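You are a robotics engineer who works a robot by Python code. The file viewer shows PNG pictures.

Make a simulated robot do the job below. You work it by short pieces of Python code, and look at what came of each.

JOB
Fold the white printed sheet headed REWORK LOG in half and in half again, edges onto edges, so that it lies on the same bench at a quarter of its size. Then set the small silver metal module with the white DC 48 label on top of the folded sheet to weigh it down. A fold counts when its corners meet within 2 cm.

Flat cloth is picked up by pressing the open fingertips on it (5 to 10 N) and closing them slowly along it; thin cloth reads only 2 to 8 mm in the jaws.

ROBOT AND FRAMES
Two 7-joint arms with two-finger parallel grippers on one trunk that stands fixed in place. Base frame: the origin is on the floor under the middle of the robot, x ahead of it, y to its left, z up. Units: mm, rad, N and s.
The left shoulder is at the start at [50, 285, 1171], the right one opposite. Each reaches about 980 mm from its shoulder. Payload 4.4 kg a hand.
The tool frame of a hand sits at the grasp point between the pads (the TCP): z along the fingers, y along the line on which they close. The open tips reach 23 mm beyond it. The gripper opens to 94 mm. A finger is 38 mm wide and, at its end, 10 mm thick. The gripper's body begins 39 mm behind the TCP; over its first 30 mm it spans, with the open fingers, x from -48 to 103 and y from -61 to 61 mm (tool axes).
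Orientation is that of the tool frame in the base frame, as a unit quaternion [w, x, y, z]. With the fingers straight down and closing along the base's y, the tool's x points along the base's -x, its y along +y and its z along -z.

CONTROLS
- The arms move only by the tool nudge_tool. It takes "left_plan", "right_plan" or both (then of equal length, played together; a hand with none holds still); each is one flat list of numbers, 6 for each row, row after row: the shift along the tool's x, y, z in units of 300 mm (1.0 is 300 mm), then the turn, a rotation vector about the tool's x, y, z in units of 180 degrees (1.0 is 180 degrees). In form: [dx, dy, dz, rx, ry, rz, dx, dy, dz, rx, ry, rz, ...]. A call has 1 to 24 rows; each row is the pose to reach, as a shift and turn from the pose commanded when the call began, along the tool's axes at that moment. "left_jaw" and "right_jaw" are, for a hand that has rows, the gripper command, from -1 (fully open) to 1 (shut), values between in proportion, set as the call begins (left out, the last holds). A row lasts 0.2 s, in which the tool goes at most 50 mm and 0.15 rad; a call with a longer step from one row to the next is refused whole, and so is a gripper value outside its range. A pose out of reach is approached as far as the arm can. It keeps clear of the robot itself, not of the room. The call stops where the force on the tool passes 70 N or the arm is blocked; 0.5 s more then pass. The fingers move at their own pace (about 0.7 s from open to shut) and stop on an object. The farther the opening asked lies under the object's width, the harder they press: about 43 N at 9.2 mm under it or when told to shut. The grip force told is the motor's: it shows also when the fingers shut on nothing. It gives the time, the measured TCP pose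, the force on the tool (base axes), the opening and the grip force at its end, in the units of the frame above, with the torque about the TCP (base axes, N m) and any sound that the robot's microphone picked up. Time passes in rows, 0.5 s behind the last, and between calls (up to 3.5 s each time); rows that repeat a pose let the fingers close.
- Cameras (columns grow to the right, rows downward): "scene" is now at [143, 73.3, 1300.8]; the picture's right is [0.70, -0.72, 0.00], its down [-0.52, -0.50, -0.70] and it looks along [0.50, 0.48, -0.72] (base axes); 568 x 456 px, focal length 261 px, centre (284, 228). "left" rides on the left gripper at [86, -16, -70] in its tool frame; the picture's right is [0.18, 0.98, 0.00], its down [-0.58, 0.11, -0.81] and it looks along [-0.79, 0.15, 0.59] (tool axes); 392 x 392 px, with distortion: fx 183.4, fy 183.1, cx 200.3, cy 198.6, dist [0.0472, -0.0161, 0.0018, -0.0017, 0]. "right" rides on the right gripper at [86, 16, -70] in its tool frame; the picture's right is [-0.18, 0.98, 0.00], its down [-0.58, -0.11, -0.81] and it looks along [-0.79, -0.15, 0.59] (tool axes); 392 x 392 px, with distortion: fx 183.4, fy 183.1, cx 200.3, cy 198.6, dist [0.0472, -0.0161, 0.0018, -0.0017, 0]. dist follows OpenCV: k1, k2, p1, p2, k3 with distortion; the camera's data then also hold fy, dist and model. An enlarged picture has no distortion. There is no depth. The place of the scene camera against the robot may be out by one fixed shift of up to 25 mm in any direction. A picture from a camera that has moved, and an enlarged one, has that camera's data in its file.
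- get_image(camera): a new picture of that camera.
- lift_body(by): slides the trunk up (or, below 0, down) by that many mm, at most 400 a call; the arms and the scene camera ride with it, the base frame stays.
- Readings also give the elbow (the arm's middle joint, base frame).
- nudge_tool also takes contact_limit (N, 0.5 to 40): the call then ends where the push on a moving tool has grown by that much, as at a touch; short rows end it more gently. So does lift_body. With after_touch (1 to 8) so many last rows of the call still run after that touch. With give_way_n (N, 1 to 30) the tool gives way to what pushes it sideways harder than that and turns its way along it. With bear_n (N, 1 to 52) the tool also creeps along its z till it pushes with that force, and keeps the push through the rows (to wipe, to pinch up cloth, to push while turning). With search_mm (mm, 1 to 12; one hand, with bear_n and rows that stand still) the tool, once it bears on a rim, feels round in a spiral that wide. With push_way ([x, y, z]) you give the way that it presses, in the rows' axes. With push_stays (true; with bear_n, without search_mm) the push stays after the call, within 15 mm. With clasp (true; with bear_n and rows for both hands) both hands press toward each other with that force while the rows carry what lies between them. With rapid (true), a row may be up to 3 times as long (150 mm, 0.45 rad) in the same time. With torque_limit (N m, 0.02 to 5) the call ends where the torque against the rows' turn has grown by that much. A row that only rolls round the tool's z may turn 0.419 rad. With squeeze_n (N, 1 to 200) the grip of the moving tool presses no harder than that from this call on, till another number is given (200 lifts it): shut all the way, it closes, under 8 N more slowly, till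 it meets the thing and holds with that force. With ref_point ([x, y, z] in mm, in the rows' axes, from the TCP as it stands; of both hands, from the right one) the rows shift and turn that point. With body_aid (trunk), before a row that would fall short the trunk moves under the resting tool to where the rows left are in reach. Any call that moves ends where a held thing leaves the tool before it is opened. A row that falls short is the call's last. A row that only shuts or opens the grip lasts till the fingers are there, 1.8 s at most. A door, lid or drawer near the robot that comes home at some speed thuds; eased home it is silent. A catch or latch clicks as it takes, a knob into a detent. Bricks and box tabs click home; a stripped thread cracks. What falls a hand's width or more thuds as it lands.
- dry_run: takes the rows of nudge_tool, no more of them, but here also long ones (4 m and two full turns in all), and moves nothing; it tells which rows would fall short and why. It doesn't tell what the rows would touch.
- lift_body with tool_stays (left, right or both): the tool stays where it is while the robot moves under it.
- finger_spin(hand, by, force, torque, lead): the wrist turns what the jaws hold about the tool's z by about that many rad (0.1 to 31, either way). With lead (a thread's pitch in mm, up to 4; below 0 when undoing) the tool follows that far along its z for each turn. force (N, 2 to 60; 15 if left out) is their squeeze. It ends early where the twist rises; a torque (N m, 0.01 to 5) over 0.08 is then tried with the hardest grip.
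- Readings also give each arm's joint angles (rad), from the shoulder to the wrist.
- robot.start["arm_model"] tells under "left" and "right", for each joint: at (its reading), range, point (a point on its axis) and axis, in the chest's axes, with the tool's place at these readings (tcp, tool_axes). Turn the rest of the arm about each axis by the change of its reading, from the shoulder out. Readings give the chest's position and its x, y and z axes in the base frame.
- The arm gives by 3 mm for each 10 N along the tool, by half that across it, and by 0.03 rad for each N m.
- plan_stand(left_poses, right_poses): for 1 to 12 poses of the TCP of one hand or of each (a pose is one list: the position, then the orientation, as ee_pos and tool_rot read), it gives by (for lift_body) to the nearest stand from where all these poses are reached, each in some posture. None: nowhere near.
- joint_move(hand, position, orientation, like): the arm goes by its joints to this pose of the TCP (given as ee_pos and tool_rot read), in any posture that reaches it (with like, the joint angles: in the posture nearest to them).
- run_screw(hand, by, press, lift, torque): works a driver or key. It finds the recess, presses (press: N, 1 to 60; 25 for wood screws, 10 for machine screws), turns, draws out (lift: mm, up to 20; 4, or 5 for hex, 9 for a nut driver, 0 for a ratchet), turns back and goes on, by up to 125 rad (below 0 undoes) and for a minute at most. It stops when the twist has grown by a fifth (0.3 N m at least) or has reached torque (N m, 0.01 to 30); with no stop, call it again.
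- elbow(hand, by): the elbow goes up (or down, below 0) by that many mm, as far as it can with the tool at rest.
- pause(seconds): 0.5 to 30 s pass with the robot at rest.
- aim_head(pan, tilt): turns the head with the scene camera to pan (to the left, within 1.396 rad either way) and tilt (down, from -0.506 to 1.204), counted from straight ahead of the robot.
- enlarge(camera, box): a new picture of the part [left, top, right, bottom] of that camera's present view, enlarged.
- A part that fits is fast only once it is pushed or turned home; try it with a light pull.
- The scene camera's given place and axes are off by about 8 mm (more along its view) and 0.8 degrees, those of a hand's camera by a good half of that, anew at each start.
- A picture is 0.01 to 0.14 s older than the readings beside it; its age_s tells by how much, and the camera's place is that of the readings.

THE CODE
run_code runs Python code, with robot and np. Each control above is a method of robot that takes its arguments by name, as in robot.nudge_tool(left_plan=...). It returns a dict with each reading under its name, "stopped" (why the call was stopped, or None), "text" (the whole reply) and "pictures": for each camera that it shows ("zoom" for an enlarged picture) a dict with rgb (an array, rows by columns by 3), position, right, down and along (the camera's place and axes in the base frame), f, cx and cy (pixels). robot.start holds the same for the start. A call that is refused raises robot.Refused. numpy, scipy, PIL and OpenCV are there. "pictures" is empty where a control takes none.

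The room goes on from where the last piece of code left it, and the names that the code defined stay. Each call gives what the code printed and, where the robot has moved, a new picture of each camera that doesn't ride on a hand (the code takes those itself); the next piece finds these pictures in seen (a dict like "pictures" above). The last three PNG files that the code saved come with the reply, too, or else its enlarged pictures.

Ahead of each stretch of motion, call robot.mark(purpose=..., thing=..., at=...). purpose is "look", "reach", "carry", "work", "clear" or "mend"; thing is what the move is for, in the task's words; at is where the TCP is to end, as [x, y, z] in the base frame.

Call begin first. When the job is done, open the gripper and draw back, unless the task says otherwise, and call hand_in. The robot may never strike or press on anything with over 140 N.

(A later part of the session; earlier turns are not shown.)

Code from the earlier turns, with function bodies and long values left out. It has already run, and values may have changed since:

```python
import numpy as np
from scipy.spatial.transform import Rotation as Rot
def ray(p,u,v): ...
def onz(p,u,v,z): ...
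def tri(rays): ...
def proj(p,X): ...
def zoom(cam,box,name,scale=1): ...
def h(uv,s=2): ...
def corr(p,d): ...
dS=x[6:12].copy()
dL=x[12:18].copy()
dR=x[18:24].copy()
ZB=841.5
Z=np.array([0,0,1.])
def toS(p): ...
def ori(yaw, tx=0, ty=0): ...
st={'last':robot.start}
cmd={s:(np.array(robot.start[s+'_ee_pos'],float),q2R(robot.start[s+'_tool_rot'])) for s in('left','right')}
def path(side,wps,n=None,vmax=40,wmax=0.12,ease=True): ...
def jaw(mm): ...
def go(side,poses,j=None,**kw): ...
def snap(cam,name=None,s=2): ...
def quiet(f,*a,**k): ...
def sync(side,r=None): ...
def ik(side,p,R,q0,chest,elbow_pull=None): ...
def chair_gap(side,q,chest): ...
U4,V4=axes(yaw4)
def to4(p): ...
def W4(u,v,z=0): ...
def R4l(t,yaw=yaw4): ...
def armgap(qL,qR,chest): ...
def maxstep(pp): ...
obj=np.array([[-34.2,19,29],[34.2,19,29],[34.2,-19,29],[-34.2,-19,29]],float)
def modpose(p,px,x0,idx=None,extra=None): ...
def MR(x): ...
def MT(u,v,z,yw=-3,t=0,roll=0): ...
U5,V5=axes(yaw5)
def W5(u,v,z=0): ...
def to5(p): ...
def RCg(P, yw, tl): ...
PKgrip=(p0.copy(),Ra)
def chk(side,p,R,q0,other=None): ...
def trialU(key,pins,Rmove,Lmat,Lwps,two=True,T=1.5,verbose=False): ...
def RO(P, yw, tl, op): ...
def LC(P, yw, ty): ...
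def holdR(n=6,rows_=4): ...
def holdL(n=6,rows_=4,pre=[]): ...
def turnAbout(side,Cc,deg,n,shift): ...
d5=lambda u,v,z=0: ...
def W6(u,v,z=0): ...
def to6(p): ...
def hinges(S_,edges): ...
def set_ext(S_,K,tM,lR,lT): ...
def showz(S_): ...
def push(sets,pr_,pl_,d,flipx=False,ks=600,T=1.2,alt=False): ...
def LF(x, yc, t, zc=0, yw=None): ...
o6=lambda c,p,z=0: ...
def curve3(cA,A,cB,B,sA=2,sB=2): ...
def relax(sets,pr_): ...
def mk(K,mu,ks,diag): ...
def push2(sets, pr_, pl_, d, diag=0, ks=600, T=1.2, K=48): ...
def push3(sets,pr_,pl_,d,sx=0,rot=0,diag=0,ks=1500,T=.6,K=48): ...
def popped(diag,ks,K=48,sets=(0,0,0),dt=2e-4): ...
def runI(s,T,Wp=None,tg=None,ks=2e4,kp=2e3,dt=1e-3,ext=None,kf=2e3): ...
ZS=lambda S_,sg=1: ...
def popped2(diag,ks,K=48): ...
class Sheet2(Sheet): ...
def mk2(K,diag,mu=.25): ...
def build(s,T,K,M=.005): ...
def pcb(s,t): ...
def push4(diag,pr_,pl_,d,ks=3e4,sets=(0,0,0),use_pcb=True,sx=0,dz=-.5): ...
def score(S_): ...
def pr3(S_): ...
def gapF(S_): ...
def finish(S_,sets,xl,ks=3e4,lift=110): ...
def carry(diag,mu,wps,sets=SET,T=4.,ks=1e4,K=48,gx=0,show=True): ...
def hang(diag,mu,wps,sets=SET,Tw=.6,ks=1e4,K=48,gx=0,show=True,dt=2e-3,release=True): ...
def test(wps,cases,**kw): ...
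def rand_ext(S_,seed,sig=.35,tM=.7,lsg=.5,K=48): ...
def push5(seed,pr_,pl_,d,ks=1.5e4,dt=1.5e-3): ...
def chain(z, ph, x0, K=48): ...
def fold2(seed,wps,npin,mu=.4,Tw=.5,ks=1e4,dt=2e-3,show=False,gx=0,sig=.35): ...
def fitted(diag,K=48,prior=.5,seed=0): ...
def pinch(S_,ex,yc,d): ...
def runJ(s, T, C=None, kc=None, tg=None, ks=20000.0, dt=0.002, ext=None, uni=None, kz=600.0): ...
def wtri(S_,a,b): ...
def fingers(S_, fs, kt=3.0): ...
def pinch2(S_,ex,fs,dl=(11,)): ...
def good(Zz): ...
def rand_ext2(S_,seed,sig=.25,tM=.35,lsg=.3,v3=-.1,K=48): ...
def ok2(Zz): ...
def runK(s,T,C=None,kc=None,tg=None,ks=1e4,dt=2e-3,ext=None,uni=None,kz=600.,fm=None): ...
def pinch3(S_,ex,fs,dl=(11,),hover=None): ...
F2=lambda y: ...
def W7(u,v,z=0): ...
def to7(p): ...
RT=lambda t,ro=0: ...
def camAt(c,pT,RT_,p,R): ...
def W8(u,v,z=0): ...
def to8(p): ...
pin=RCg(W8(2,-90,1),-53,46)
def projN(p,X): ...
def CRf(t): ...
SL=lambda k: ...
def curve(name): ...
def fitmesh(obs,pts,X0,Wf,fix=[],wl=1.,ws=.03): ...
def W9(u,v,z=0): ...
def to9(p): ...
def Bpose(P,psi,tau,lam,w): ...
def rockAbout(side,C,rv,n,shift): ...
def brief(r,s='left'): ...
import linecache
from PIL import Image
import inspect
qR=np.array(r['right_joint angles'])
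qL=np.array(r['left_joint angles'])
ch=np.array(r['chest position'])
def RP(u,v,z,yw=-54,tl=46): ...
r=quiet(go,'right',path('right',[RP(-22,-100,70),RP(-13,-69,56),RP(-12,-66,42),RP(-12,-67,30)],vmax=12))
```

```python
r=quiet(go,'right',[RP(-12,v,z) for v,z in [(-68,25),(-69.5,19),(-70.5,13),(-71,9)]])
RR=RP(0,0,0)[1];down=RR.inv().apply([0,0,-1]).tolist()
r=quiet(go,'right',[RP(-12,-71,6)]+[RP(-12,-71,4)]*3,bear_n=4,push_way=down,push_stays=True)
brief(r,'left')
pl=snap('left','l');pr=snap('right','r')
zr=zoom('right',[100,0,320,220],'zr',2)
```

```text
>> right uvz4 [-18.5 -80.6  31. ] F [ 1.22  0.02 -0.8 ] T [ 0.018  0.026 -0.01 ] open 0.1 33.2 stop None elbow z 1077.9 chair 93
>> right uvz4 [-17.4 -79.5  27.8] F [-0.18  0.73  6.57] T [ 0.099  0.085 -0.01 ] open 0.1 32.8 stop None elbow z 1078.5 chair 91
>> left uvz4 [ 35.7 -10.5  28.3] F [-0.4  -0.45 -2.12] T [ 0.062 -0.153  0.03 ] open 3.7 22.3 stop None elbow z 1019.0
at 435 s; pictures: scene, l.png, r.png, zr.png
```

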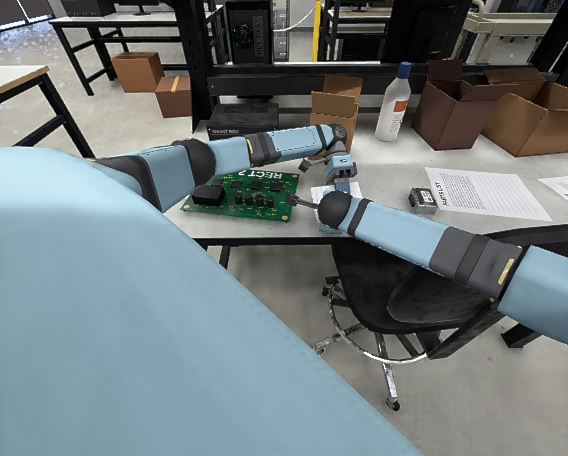

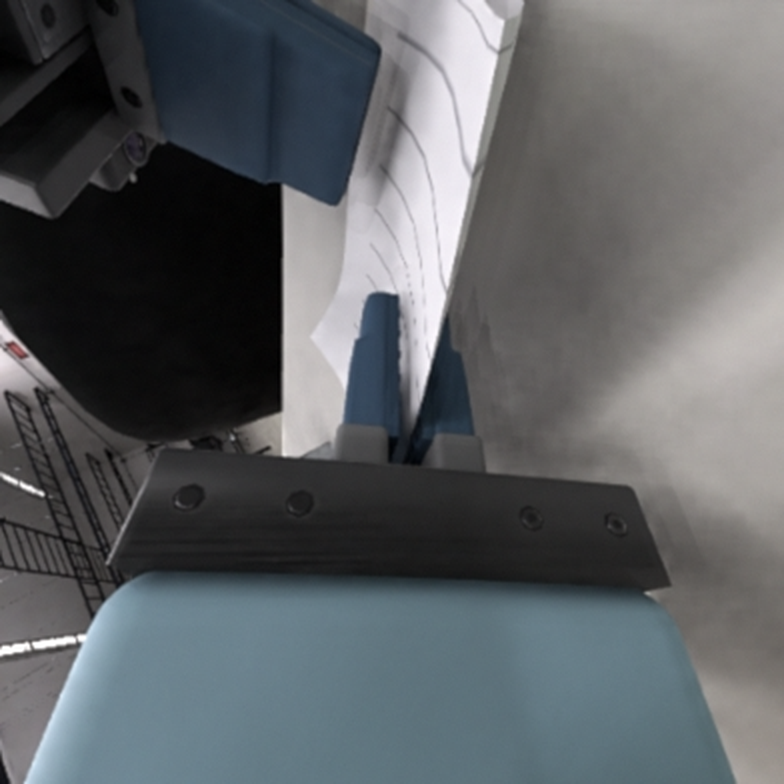

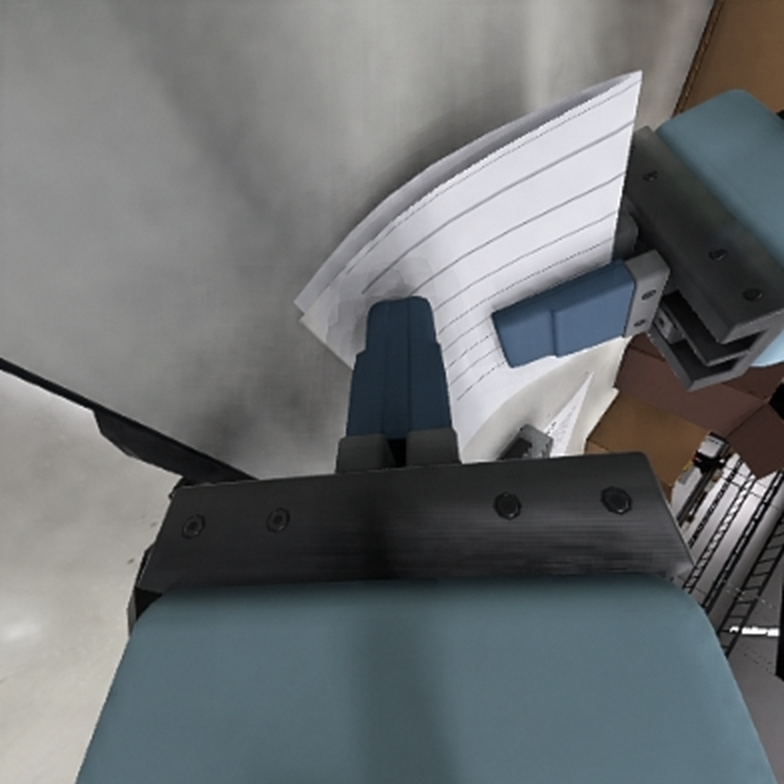

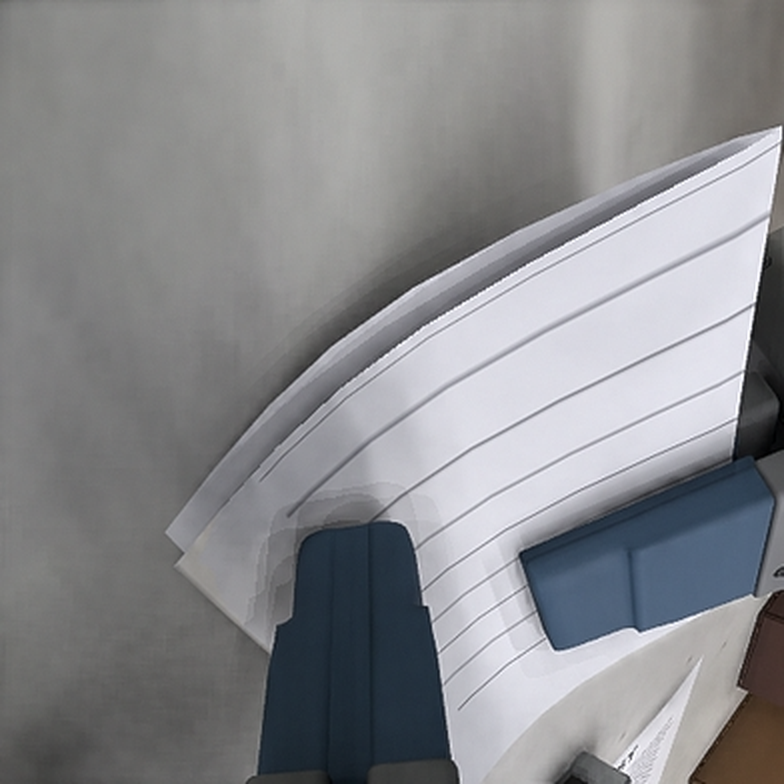

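```python
robot.mark(purpose='clear',thing='REWORK LOG sheet, folded twice',at=W4(34,16,112).tolist())
r=quiet(go,'left',[(W4(34,-14,37),R4l(52)),(W4(34,-14,40),R4l(52))],jaw(28))
pl=snap('left','l0')
r=quiet(go,'left',path('left',[(W4(34,7,57),R4l(48)),(W4(34,19,79),R4l(35)),(W4(34,16,112),R4l(14))],vmax=16,wmax=0.1))
brief(r,'right')
pl=snap('left','l');pr=snap('right','r')
```

```text
>> left uvz4 [ 35.5 -13.7  40. ] F [ 0.   0.  -1.1] T [ 0.004 -0.022 -0.01 ] open 28.0 0.6 stop None elbow z 1025.3 
>> left uvz4 [ 35.1  17.9 111.3] F [ 0.18 -0.24  0.4 ] T [0.007 0.042 0.01 ] open 27.6 0.0 stop None elbow z 1090.8 
>> right uvz4 [-17.9 -80.7  24.3] F [1.05 0.76 5.  ] T [ 0.072  0.003 -0.02 ] open 0.1 33.5 stop None elbow z 1074.9 chair 90
at 439 s; pictures: scene, l0.png, l.png, r.png
```

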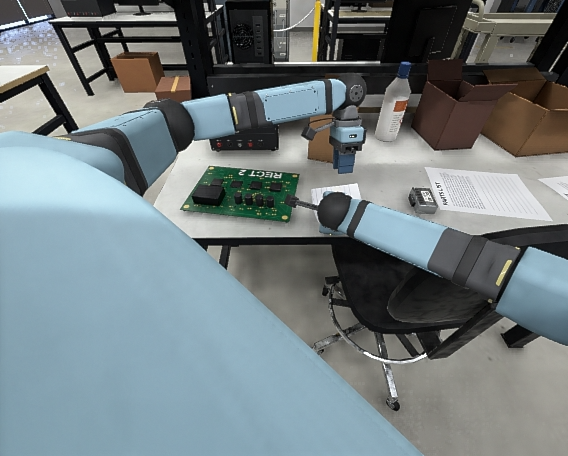

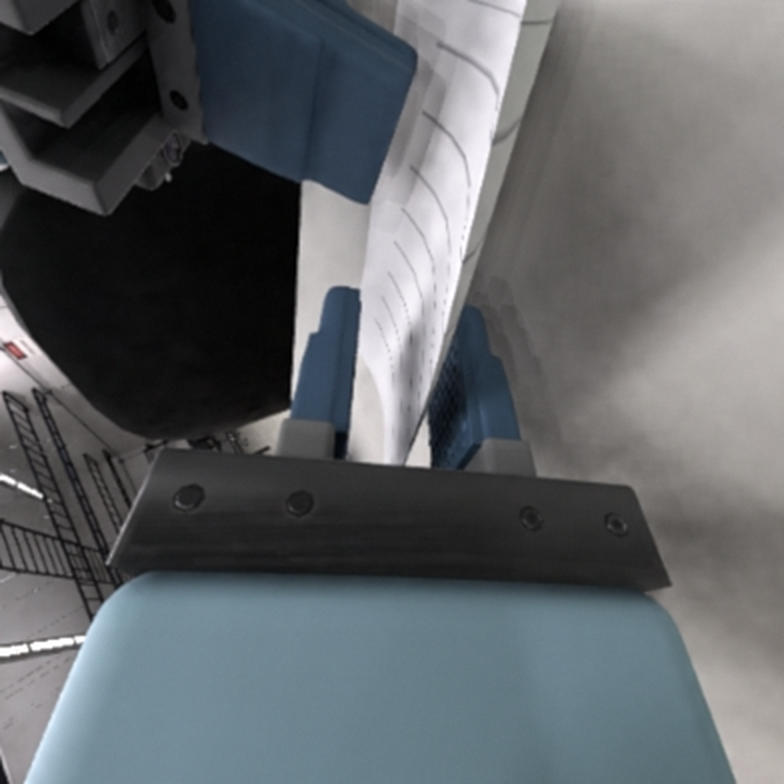

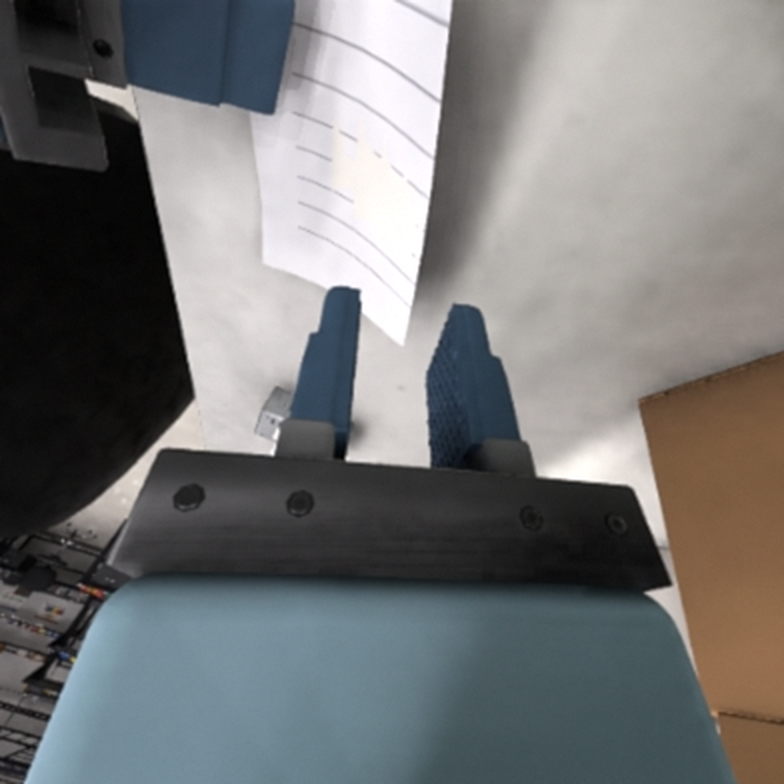

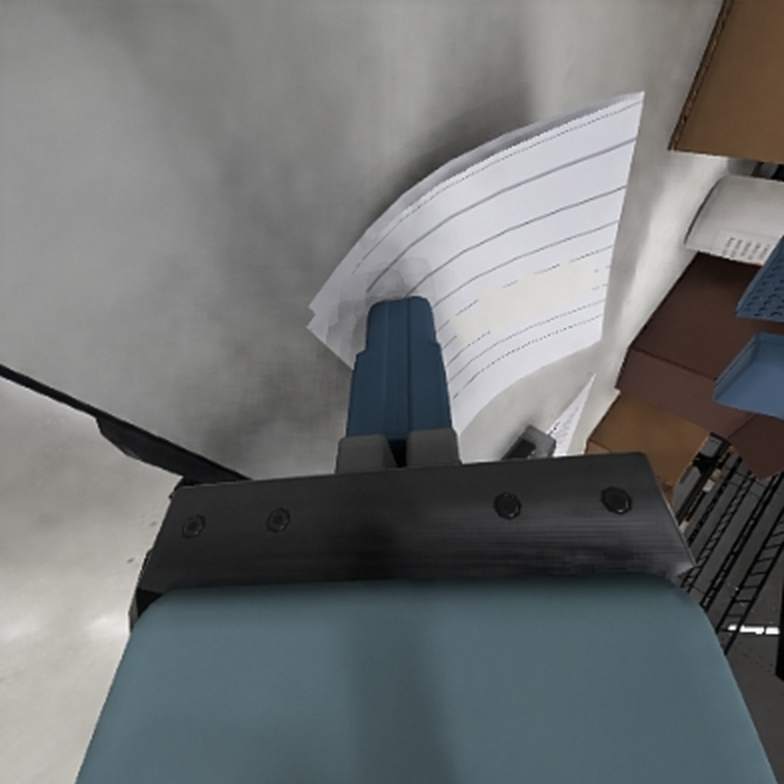

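```python
zr=zoom('right',[130,20,340,230],'zr',2)
zl=zoom('left',[80,0,280,200],'zl',2)
for n,a,b in [('crease open corner',(404,345),(601,341))]:
    X,e=tri([ray(pl,*h(a)),ray(pr,*h(b))]);print(n,to4(X).round(1),e)
print('open corner',[to4(onz(pl,*h((263,262)),ZB+z)).round(1) for z in (2,8)])
print('crease corner',[to4(onz(pr,*h((644,92)),ZB+z)).round(1) for z in (20,40,60)])
```

```text
crease open corner [91.5 10.7 40.1] [1.9, 1.9]
open corner [array([ 95.9, -85.9,   2. ]), array([ 91. , -82.4,   8. ])]
crease corner [array([ 5.5, 63.1, 20. ]), array([-30.5,  14.4,  40. ]), array([-66.5, -34.3,  60. ])]
at 439 s; pictures: zr.png, zl.png
```

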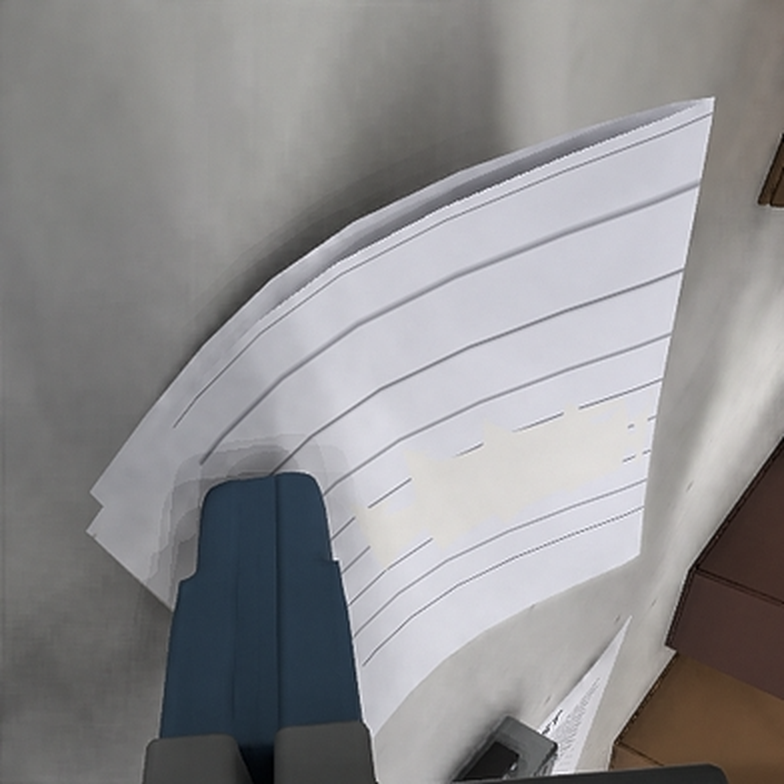

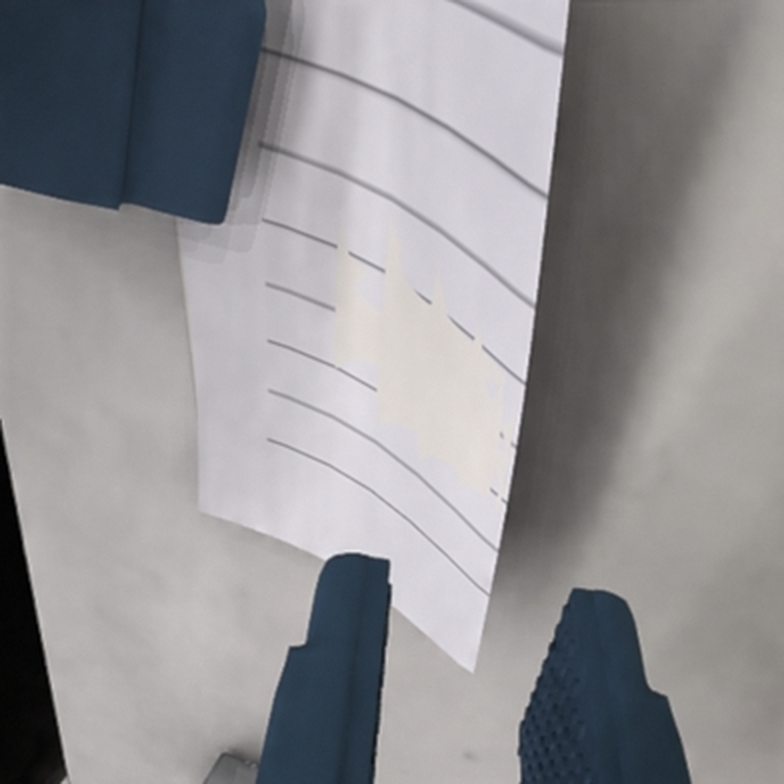

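```python
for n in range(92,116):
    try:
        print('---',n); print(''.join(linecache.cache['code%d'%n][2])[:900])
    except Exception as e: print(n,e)
import glob,os
print([ (f,int(os.path.getmtime(f))%100000) for f in sorted(glob.glob('*.png'),key=os.path.getmtime)])
```

```text
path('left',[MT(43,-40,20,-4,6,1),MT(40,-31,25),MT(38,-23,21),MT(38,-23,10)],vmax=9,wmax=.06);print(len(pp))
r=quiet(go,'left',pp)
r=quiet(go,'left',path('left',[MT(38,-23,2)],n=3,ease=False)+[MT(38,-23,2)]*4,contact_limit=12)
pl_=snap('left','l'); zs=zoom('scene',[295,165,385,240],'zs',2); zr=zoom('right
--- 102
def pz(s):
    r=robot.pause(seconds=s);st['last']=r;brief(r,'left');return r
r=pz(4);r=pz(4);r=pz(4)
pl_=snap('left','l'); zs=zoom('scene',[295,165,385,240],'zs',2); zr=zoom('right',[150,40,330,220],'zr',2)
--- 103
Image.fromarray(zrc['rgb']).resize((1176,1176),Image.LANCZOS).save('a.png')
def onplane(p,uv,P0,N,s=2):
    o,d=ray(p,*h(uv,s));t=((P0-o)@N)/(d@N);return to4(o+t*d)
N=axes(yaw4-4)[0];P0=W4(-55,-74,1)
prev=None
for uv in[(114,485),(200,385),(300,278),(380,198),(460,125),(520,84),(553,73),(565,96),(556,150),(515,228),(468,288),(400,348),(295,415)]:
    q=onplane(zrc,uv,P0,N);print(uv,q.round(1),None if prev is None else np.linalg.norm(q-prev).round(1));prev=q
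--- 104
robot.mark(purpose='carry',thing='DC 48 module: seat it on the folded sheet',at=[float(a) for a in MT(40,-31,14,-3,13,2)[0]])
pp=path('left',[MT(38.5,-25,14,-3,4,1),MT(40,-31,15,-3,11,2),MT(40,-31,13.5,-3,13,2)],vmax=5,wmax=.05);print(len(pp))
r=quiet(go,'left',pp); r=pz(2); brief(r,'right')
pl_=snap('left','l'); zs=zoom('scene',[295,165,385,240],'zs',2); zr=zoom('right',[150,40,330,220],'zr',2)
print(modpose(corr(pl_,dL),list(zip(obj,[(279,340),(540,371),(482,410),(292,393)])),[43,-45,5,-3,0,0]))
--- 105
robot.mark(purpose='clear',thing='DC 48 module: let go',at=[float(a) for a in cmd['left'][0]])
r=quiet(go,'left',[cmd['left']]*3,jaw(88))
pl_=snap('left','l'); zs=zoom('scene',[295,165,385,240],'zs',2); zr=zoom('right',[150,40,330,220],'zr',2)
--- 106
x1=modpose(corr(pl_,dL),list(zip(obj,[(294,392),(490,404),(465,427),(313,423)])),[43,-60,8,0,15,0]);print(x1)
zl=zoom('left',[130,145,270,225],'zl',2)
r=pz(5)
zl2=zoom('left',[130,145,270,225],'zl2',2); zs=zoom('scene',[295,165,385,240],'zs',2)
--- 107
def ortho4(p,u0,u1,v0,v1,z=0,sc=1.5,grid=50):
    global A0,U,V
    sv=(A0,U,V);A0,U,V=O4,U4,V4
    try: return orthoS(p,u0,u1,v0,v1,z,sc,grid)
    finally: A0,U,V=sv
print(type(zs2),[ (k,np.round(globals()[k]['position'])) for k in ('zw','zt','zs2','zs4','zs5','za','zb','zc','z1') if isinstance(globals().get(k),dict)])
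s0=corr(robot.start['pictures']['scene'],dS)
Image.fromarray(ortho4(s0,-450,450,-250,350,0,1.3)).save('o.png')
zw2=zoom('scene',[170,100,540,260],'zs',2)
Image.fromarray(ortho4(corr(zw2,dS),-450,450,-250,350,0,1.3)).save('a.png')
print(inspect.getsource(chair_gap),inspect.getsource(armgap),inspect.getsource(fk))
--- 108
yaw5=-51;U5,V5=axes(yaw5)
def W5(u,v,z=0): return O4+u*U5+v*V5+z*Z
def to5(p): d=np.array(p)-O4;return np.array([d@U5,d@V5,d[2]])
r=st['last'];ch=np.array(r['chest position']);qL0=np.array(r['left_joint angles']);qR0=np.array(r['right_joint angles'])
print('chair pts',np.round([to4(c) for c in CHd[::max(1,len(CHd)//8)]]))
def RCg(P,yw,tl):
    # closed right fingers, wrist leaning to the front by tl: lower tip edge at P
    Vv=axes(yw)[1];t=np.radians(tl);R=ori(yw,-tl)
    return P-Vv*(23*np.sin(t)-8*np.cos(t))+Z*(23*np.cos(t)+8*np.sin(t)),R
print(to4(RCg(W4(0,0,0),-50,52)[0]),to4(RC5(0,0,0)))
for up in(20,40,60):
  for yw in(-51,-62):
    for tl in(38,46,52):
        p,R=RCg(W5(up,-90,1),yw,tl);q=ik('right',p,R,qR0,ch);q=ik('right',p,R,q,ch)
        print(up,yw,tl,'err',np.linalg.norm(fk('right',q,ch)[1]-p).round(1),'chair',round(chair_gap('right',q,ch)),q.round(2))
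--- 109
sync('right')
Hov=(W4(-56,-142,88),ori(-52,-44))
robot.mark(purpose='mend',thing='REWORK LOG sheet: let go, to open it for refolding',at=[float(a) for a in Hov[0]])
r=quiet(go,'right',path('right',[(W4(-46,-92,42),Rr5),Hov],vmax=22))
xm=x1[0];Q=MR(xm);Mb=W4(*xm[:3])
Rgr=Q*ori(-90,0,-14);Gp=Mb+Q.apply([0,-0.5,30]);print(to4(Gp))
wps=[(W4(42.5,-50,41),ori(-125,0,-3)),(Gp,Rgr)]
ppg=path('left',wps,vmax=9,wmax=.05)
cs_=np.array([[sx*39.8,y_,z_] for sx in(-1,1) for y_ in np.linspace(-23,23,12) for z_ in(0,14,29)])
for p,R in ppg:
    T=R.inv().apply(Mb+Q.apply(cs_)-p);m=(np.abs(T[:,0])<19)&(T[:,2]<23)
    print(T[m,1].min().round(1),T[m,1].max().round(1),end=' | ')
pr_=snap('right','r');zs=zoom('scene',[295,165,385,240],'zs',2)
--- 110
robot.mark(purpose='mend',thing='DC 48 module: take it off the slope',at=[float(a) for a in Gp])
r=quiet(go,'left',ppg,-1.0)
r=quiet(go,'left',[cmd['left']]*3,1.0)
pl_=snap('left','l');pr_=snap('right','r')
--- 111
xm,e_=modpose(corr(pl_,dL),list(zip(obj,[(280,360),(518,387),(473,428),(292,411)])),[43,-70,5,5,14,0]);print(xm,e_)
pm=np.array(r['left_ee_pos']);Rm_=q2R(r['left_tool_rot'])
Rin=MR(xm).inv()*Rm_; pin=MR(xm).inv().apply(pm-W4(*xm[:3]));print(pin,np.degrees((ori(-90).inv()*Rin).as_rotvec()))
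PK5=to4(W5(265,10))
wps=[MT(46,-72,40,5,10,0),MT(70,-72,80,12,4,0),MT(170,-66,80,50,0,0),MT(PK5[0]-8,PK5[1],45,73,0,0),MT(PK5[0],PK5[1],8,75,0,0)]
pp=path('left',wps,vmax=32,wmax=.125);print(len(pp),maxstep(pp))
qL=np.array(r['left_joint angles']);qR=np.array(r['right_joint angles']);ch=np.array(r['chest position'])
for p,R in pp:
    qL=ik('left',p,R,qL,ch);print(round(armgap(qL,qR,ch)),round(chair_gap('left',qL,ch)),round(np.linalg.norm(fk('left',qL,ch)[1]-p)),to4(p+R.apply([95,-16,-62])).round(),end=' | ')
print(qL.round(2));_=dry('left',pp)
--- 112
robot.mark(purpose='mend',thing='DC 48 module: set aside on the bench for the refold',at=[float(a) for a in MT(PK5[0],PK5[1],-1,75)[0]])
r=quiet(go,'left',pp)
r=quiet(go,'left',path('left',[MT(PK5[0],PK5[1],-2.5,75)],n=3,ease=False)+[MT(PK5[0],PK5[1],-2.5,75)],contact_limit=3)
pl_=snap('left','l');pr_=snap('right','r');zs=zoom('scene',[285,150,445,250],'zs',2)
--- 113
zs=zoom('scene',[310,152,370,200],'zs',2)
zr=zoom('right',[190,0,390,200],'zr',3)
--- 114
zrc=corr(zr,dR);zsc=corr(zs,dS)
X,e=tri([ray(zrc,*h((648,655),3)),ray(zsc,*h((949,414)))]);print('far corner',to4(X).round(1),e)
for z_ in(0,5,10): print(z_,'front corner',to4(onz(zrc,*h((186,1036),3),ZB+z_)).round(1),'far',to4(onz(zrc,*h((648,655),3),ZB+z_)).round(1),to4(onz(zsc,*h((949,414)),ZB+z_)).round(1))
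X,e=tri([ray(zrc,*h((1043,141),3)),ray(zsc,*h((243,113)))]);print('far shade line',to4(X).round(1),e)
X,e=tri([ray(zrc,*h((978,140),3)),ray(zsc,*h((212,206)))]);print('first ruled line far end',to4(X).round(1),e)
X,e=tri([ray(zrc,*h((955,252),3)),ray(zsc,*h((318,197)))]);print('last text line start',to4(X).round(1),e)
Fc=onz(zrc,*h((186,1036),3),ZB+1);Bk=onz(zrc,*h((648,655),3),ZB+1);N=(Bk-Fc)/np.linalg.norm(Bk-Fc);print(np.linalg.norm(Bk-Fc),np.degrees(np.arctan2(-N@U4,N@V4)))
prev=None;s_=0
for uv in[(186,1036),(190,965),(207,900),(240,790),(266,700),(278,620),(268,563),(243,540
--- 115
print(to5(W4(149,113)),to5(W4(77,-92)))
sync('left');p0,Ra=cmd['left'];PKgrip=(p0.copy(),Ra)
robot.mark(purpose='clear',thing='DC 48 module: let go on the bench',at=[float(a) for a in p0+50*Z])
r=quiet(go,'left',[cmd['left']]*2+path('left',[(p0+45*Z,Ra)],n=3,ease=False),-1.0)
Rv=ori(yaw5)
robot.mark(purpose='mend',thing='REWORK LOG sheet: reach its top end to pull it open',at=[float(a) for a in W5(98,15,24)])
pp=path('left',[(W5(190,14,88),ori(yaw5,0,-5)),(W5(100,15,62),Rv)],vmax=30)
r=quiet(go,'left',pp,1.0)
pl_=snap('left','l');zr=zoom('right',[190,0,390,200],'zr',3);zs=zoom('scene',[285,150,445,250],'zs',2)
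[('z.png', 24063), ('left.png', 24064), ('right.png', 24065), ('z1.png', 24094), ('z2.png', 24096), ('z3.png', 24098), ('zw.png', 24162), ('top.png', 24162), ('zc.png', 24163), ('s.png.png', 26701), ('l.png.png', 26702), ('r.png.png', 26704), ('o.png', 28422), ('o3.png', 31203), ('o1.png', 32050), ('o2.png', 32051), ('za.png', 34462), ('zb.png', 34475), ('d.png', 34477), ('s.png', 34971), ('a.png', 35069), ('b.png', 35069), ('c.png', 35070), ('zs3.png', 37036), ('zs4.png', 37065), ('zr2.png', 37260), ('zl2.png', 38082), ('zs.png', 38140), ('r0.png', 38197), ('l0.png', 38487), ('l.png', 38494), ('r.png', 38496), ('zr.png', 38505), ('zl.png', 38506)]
at 439 s; pictures: none, as the robot has not moved
```

```python
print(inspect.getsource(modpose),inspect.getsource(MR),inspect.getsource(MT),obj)
print(to5(PKgrip[0]),np.degrees((ori(-51).inv()*PKgrip[1]).as_rotvec()),pin)
r=st['last'];ch=np.array(r['chest position']);qL=np.array(r['left_joint angles']);qR=np.array(r['right_joint angles']);print(qL,ch)
for ln in (0,-5,-10):
    q=chk('left',W5(265,10,30),ori(-51,0,ln),qL)
    q=chk('left',W5(265,10,85),ori(-51,0,ln),qL)
    q=chk('left',W4(14,-44,32),ori(-36,0,ln),qL)
zs=zoom('scene',[395,170,455,225],'zs',2)
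zsc=corr(zs,dS)
im=np.array(Image.fromarray(zs['rgb']).resize((zs['rgb'].shape[1]*2,zs['rgb'].shape[0]*2)))
import cv2
for du in(-23,23):
    for dv in(-40,40):
        for z_ in (0,29):
            x,y=proj(zsc,W5(265+du,10+dv,z_));cv2.circle(im,(int(x*2),int(y*2)),4,(255,0,0),-1)
Image.fromarray(im).save('zs.png')
```

```text
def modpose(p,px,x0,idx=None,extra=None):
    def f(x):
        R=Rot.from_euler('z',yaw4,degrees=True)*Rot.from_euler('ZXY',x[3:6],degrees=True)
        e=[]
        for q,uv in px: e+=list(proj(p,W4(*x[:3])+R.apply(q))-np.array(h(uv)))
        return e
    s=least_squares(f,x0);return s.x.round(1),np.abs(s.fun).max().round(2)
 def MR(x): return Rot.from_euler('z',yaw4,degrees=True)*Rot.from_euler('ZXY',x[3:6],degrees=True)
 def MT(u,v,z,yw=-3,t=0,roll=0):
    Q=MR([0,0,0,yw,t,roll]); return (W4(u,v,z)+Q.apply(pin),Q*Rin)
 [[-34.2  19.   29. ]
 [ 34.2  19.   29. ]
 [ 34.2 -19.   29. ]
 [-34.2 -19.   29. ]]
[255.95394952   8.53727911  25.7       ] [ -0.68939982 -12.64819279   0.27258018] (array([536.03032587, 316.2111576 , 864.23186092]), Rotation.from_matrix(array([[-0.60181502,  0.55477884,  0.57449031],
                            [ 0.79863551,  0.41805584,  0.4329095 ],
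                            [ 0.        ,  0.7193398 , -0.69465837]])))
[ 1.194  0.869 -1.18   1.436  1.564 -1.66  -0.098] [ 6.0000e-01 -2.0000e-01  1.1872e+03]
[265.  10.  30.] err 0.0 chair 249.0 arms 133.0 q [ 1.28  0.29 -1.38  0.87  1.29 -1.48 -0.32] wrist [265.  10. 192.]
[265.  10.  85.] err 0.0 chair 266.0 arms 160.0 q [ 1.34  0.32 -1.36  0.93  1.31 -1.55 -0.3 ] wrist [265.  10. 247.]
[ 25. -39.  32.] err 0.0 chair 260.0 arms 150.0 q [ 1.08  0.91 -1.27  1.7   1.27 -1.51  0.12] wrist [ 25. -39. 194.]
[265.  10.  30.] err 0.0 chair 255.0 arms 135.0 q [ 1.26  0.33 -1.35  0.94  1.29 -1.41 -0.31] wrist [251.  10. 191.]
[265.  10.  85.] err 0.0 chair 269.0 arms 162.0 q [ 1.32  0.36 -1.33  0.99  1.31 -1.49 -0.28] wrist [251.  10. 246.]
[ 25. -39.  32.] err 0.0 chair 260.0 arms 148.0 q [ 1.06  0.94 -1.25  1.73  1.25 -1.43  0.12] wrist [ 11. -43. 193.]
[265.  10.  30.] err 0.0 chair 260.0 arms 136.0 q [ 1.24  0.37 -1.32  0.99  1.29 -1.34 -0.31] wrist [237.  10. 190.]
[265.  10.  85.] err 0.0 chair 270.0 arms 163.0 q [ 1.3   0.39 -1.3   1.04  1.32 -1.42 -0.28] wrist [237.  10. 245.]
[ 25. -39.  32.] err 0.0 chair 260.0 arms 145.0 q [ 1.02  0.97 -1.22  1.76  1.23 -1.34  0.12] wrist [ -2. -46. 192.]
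at 439 s; pictures: zs.png
```

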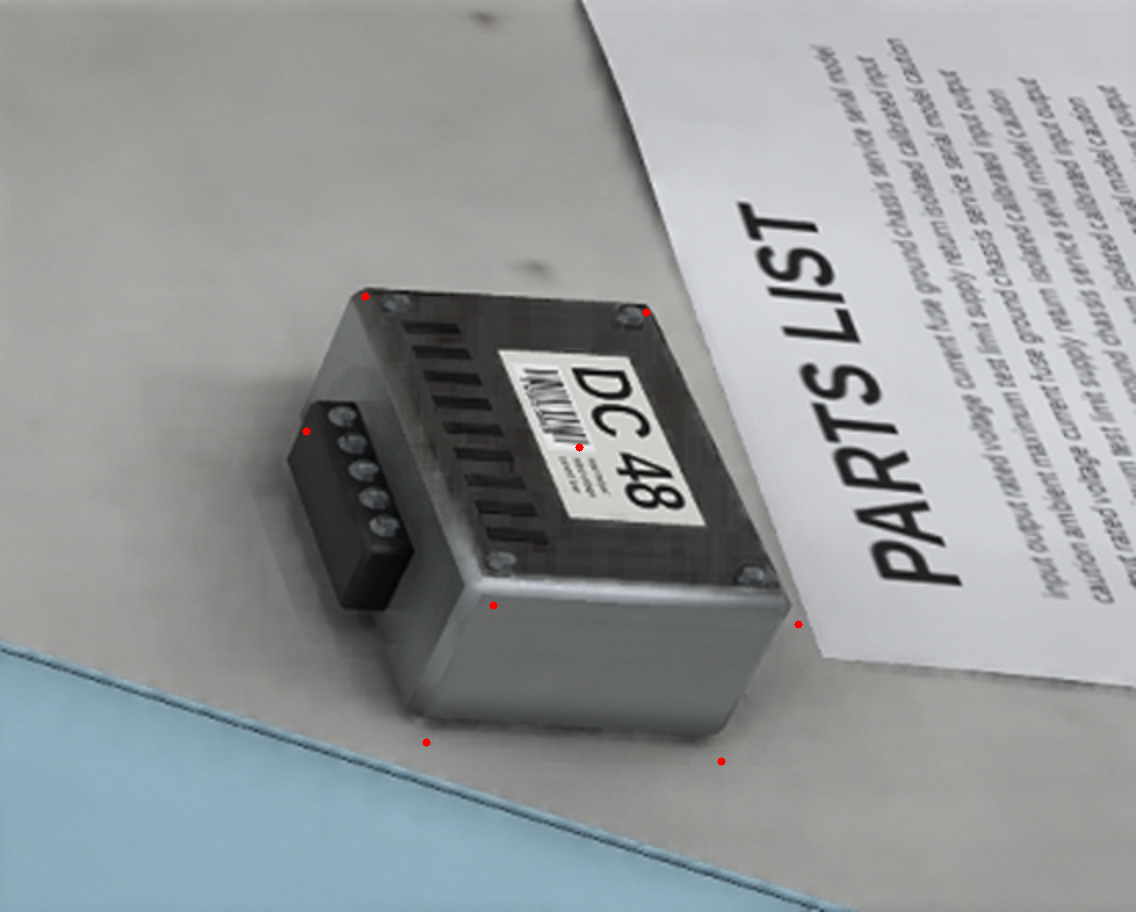

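```python
sync('left')
Rg=ori(-51)
pp=path('left',[(W5(130,18,112),Rot.from_rotvec(np.radians(-6)*U5)*ori(-44)),(W5(240,13,100),Rg),(W5(262,12,78),Rg)],vmax=30)
q=qL.copy();g=[]
for p,R in pp:
    q=ik('left',p,R,q,ch);g.append(int(armgap(q,qR,ch)))
print(g)
robot.mark(purpose='reach',thing='DC 48 module',at=W5(262,12,31).tolist())
r=quiet(go,'left',pp,-1.0);brief(r,'right')
pl=snap('left','l');pr=snap('right','r')
```

```text
[250, 241, 231, 221, 212, 203, 193, 183, 173, 161, 155]
>> left uvz4 [258.1 -59.6  79. ] F [-0.19  0.6  -0.4 ] T [-0.006  0.008  0.01 ] open 93.8 0.0 stop None elbow z 1091.4 
>> right uvz4 [-17.9 -80.8  24.5] F [0.81 0.59 2.8 ] T [0.044 0.007 0.03 ] open 0.1 33.2 stop None elbow z 1075.9 chair 91
at 442 s; pictures: scene, l.png, r.png
```

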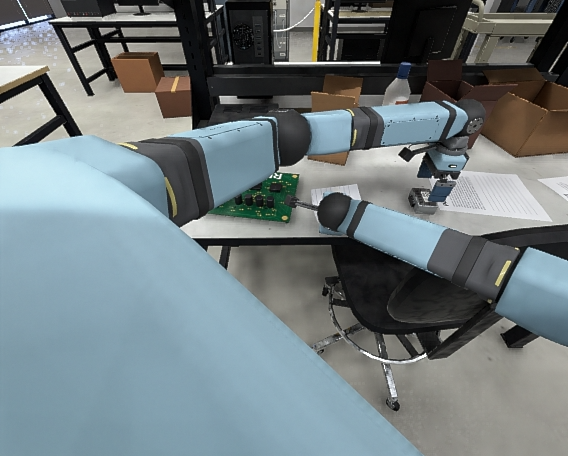

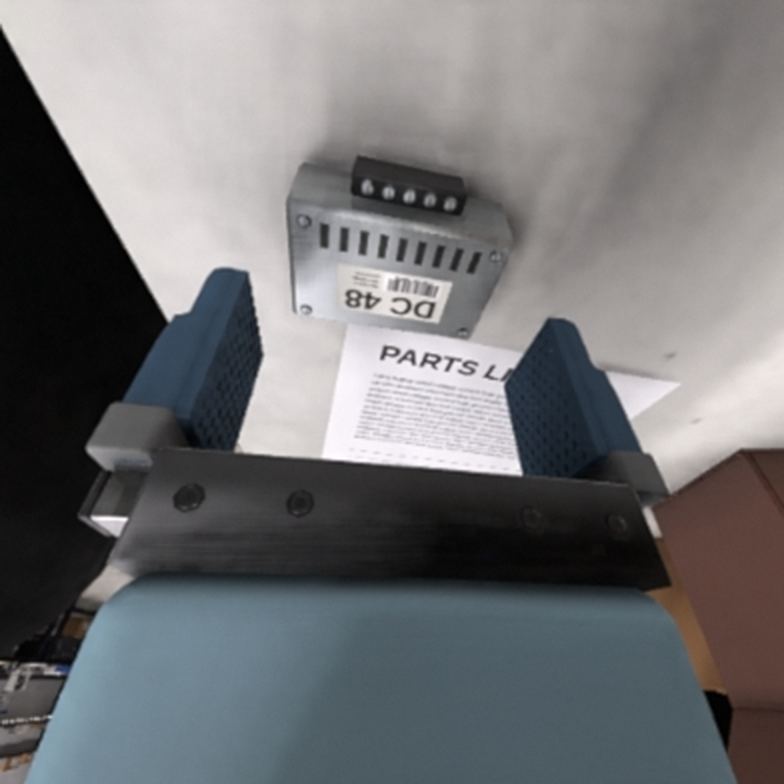

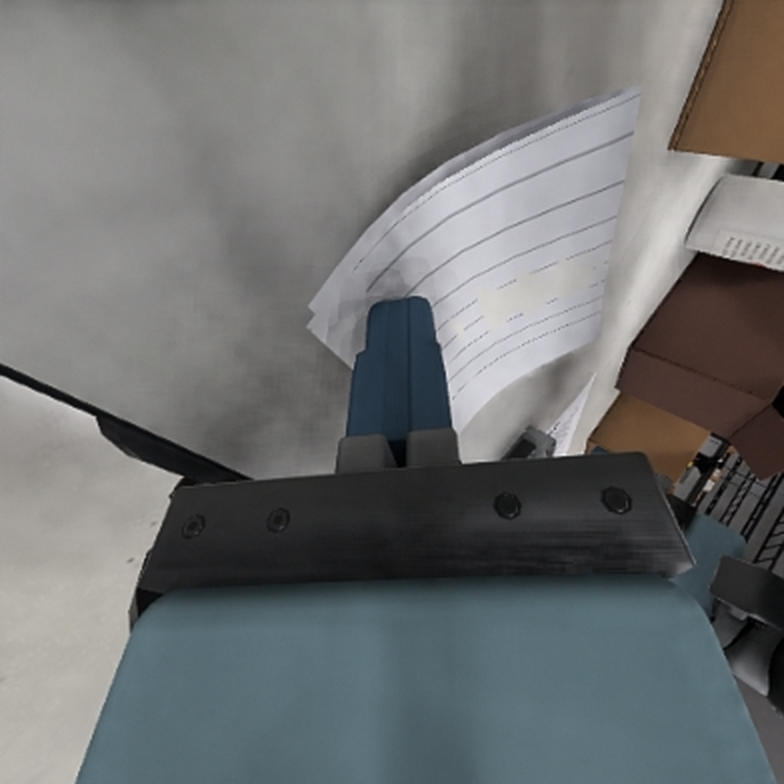

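```python
P0=to4(W5(264,12))
xm,e_=modpose(corr(pl,dL),list(zip(obj,[(303,221),(496,258),(463,333),(306,310)])),[P0[0],P0[1],0,75,0,0]);print(xm,e_,to5(W4(*xm[:3])))
S=np.array([to5(onz(corr(pl,dL),*h(uv),ZB+29)) for uv in[(303,221),(496,258),(463,333),(306,310)]]);print(S.round(1),S.mean(0))
print('fingers mid',to5(r['left_ee_pos']),to5(cmd['left'][0]))
```

```text
[ 2.621e+02 -6.010e+01 -2.600e+00  7.490e+01 -2.000e-01 -6.000e-01] 0.24 [268.72418368   9.78432956  -2.6       ]
[[247.6 -24.1  29. ]
 [248.5  42.8  29. ]
 [285.4  42.8  29. ]
 [285.1 -24.2  29. ]] [266.63398045   9.30626624  29.        ]
fingers mid [264.76653806   9.25021897  79.        ] [262.  12.  78.]
at 442 s; pictures: none, as the robot has not moved
```

```python
G=W5(264.5,11,30.5)
r=quiet(go,'left',path('left',[(G,Rg)],n=5))
print(to5(r['left_ee_pos']))
if not r['stopped'] and abs(to5(r['left_ee_pos'])[1]-9.4)<4:
    r=quiet(go,'left',[(G,Rg)],1.0,squeeze_n=200);print(to5(r['left_ee_pos']))
brief(r,'right')
pl=snap('left','l')
```

```text
>> left uvz4 [259.  -59.9  31. ] F [-0.3 -0.1 -0.4] T [ 0.014 -0.002 -0.04 ] open 93.8 0.0 stop None elbow z 1073.9 
[265.62520043   9.19826768  31.        ]
>> left uvz4 [258.8 -60.5  30.7] F [ 0.18  0.02 -0.38] T [-0.02  0.01 -0.02] open 79.6 42.7 stop None elbow z 1073.9 
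[265.62139862   8.55796654  30.7       ]
>> right uvz4 [-17.9 -80.8  24.5] F [0.77 0.41 3.42] T [ 0.024 -0.032 -0.02 ] open 0.1 33.0 stop None elbow z 1075.9 chair 91
at 444 s; pictures: scene, l.png
```

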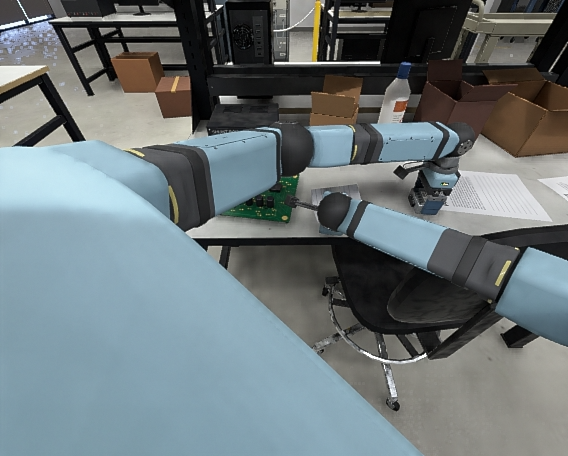

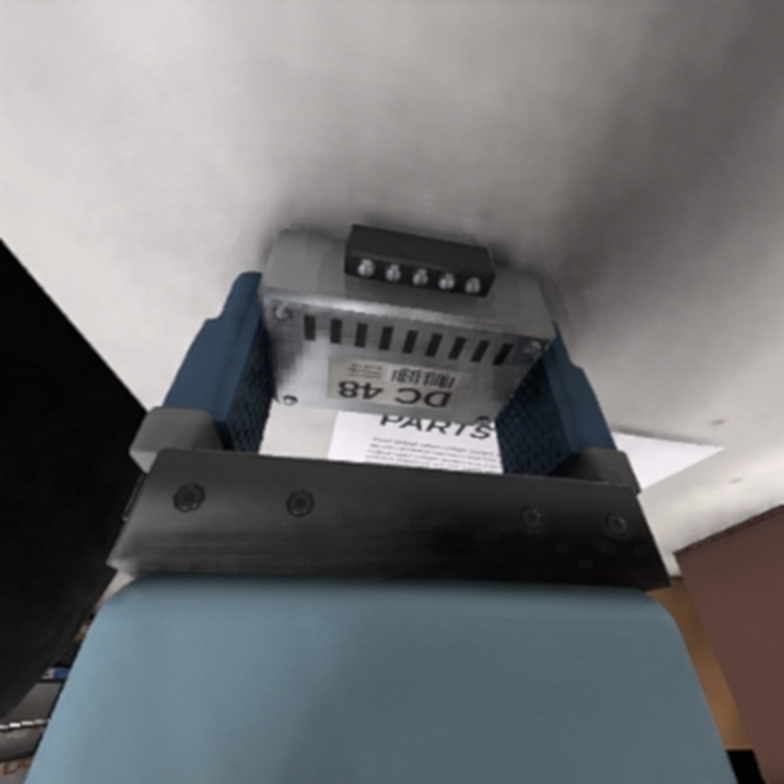

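```python
HB=30.7  # TCP above the module's bottom
robot.mark(purpose='carry',thing='DC 48 module, onto the folded sheet',at=W4(14,-44,HB+4).tolist())
pp=path('left',[(G+[0,0,22],Rg),(W5(235,10,88),ori(-49)),(W4(135,-34,108),ori(-38))],vmax=24)
q=np.array(r['left_joint angles']);g=[]
for p,R in pp:
    q=ik('left',p,R,q,ch);g.append(int(armgap(q,qR,ch)))
print(g,maxstep(pp))
r=quiet(go,'left',pp);brief(r,'right')
pl=snap('left','l');pr=snap('right','r')
```

```text
[134, 142, 155, 168, 176, 183, 190, 196, 200, 201] (np.float64(21.18917673877339), 0.03872385044449464)
>> left uvz4 [135.  -35.6 106.6] F [ 0.21  0.9  -1.4 ] T [-0.004 -0.028  0.04 ] open 79.6 43.1 stop None elbow z 1091.7 
>> right uvz4 [-18.  -80.7  24.4] F [0.55 0.77 5.2 ] T [0.066 0.011 0.01 ] open 0.1 33.2 stop None elbow z 1075.9 chair 90
at 447 s; pictures: scene, l.png, r.png
```

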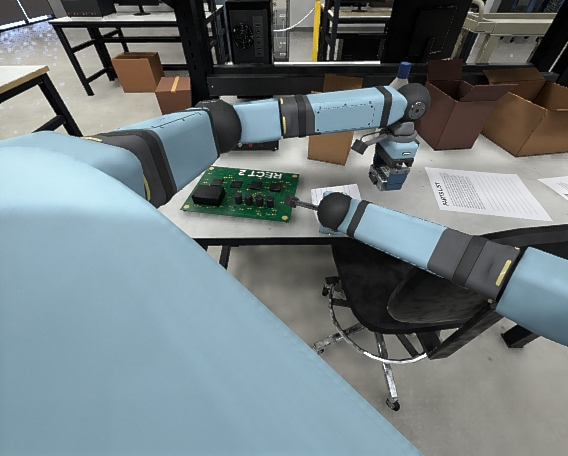

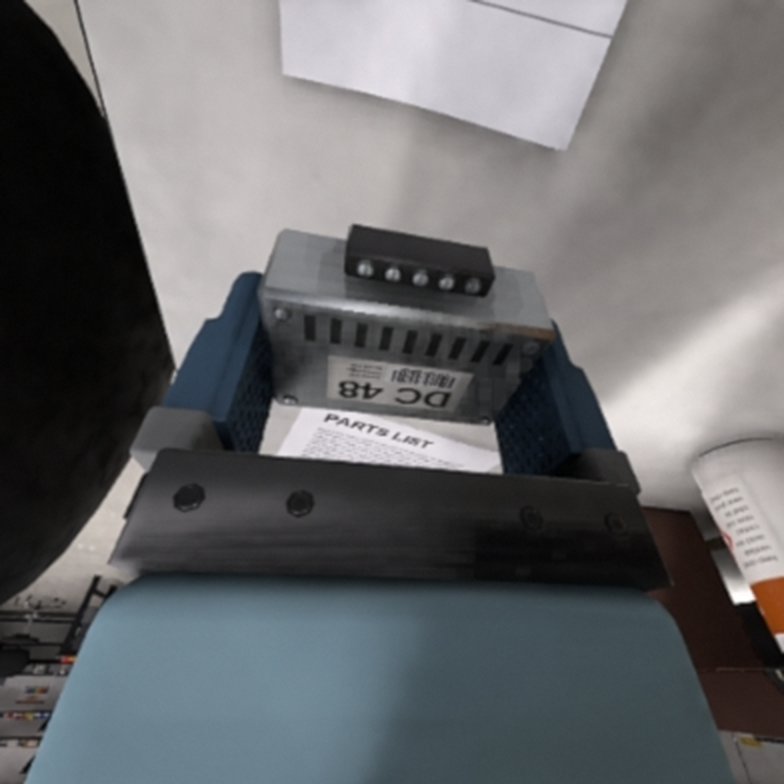

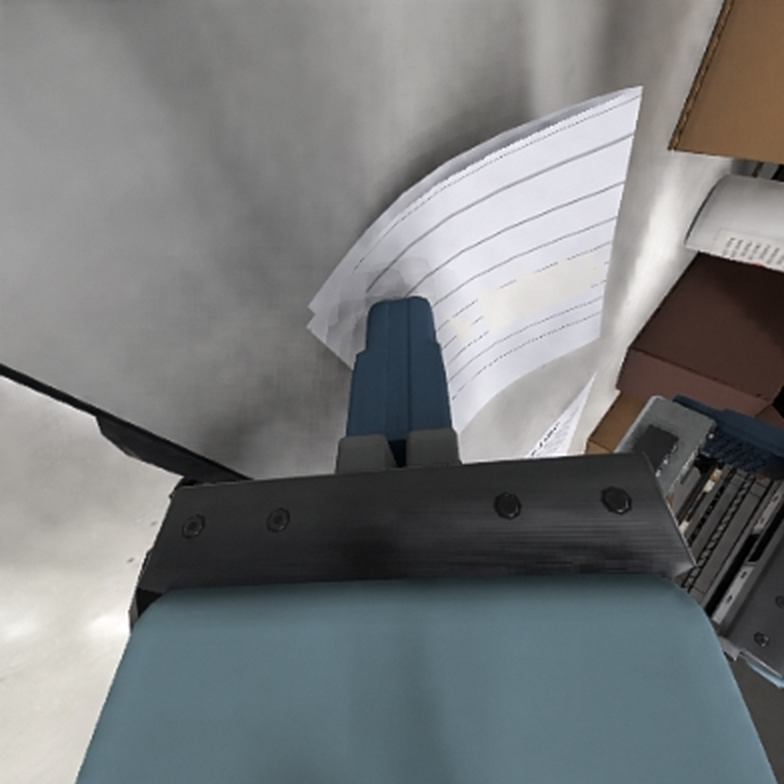

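```python
print('open corner',to4(onz(corr(pl,dL),*h((283,74)),ZB+3)).round(1))
X,e=tri([ray(corr(pl,dL),*h((566,150))),ray(corr(pr,dR),*h((600,341)))]);print('crease open corner',to4(X).round(1),e)
sync('right');pR,RR=cmd['right']
robot.mark(purpose='clear',thing='REWORK LOG sheet: make room for the module',at=W4(-45,-161,89).tolist())
r=quiet(go,'right',[(pR+z*Z+dv*V4,RR) for z,dv in [(0.5,0),(3,0),(7,0),(12,0.5),(18,1),(24,1),(28,1)]])
pl=snap('left','l');pr=snap('right','r')
```

```text
open corner [ 96.7 -83.1   3. ]
crease open corner [92.9 11.6 40.2] [1.5, 1.5]
>> right uvz4 [-15.9 -79.1  50.1] F [ 0.62 -0.17  0.  ] T [0.   0.   0.02] open 0.1 33.0 stop None elbow z 1088.7 chair 101
at 449 s; pictures: scene, l.png, r.png
```

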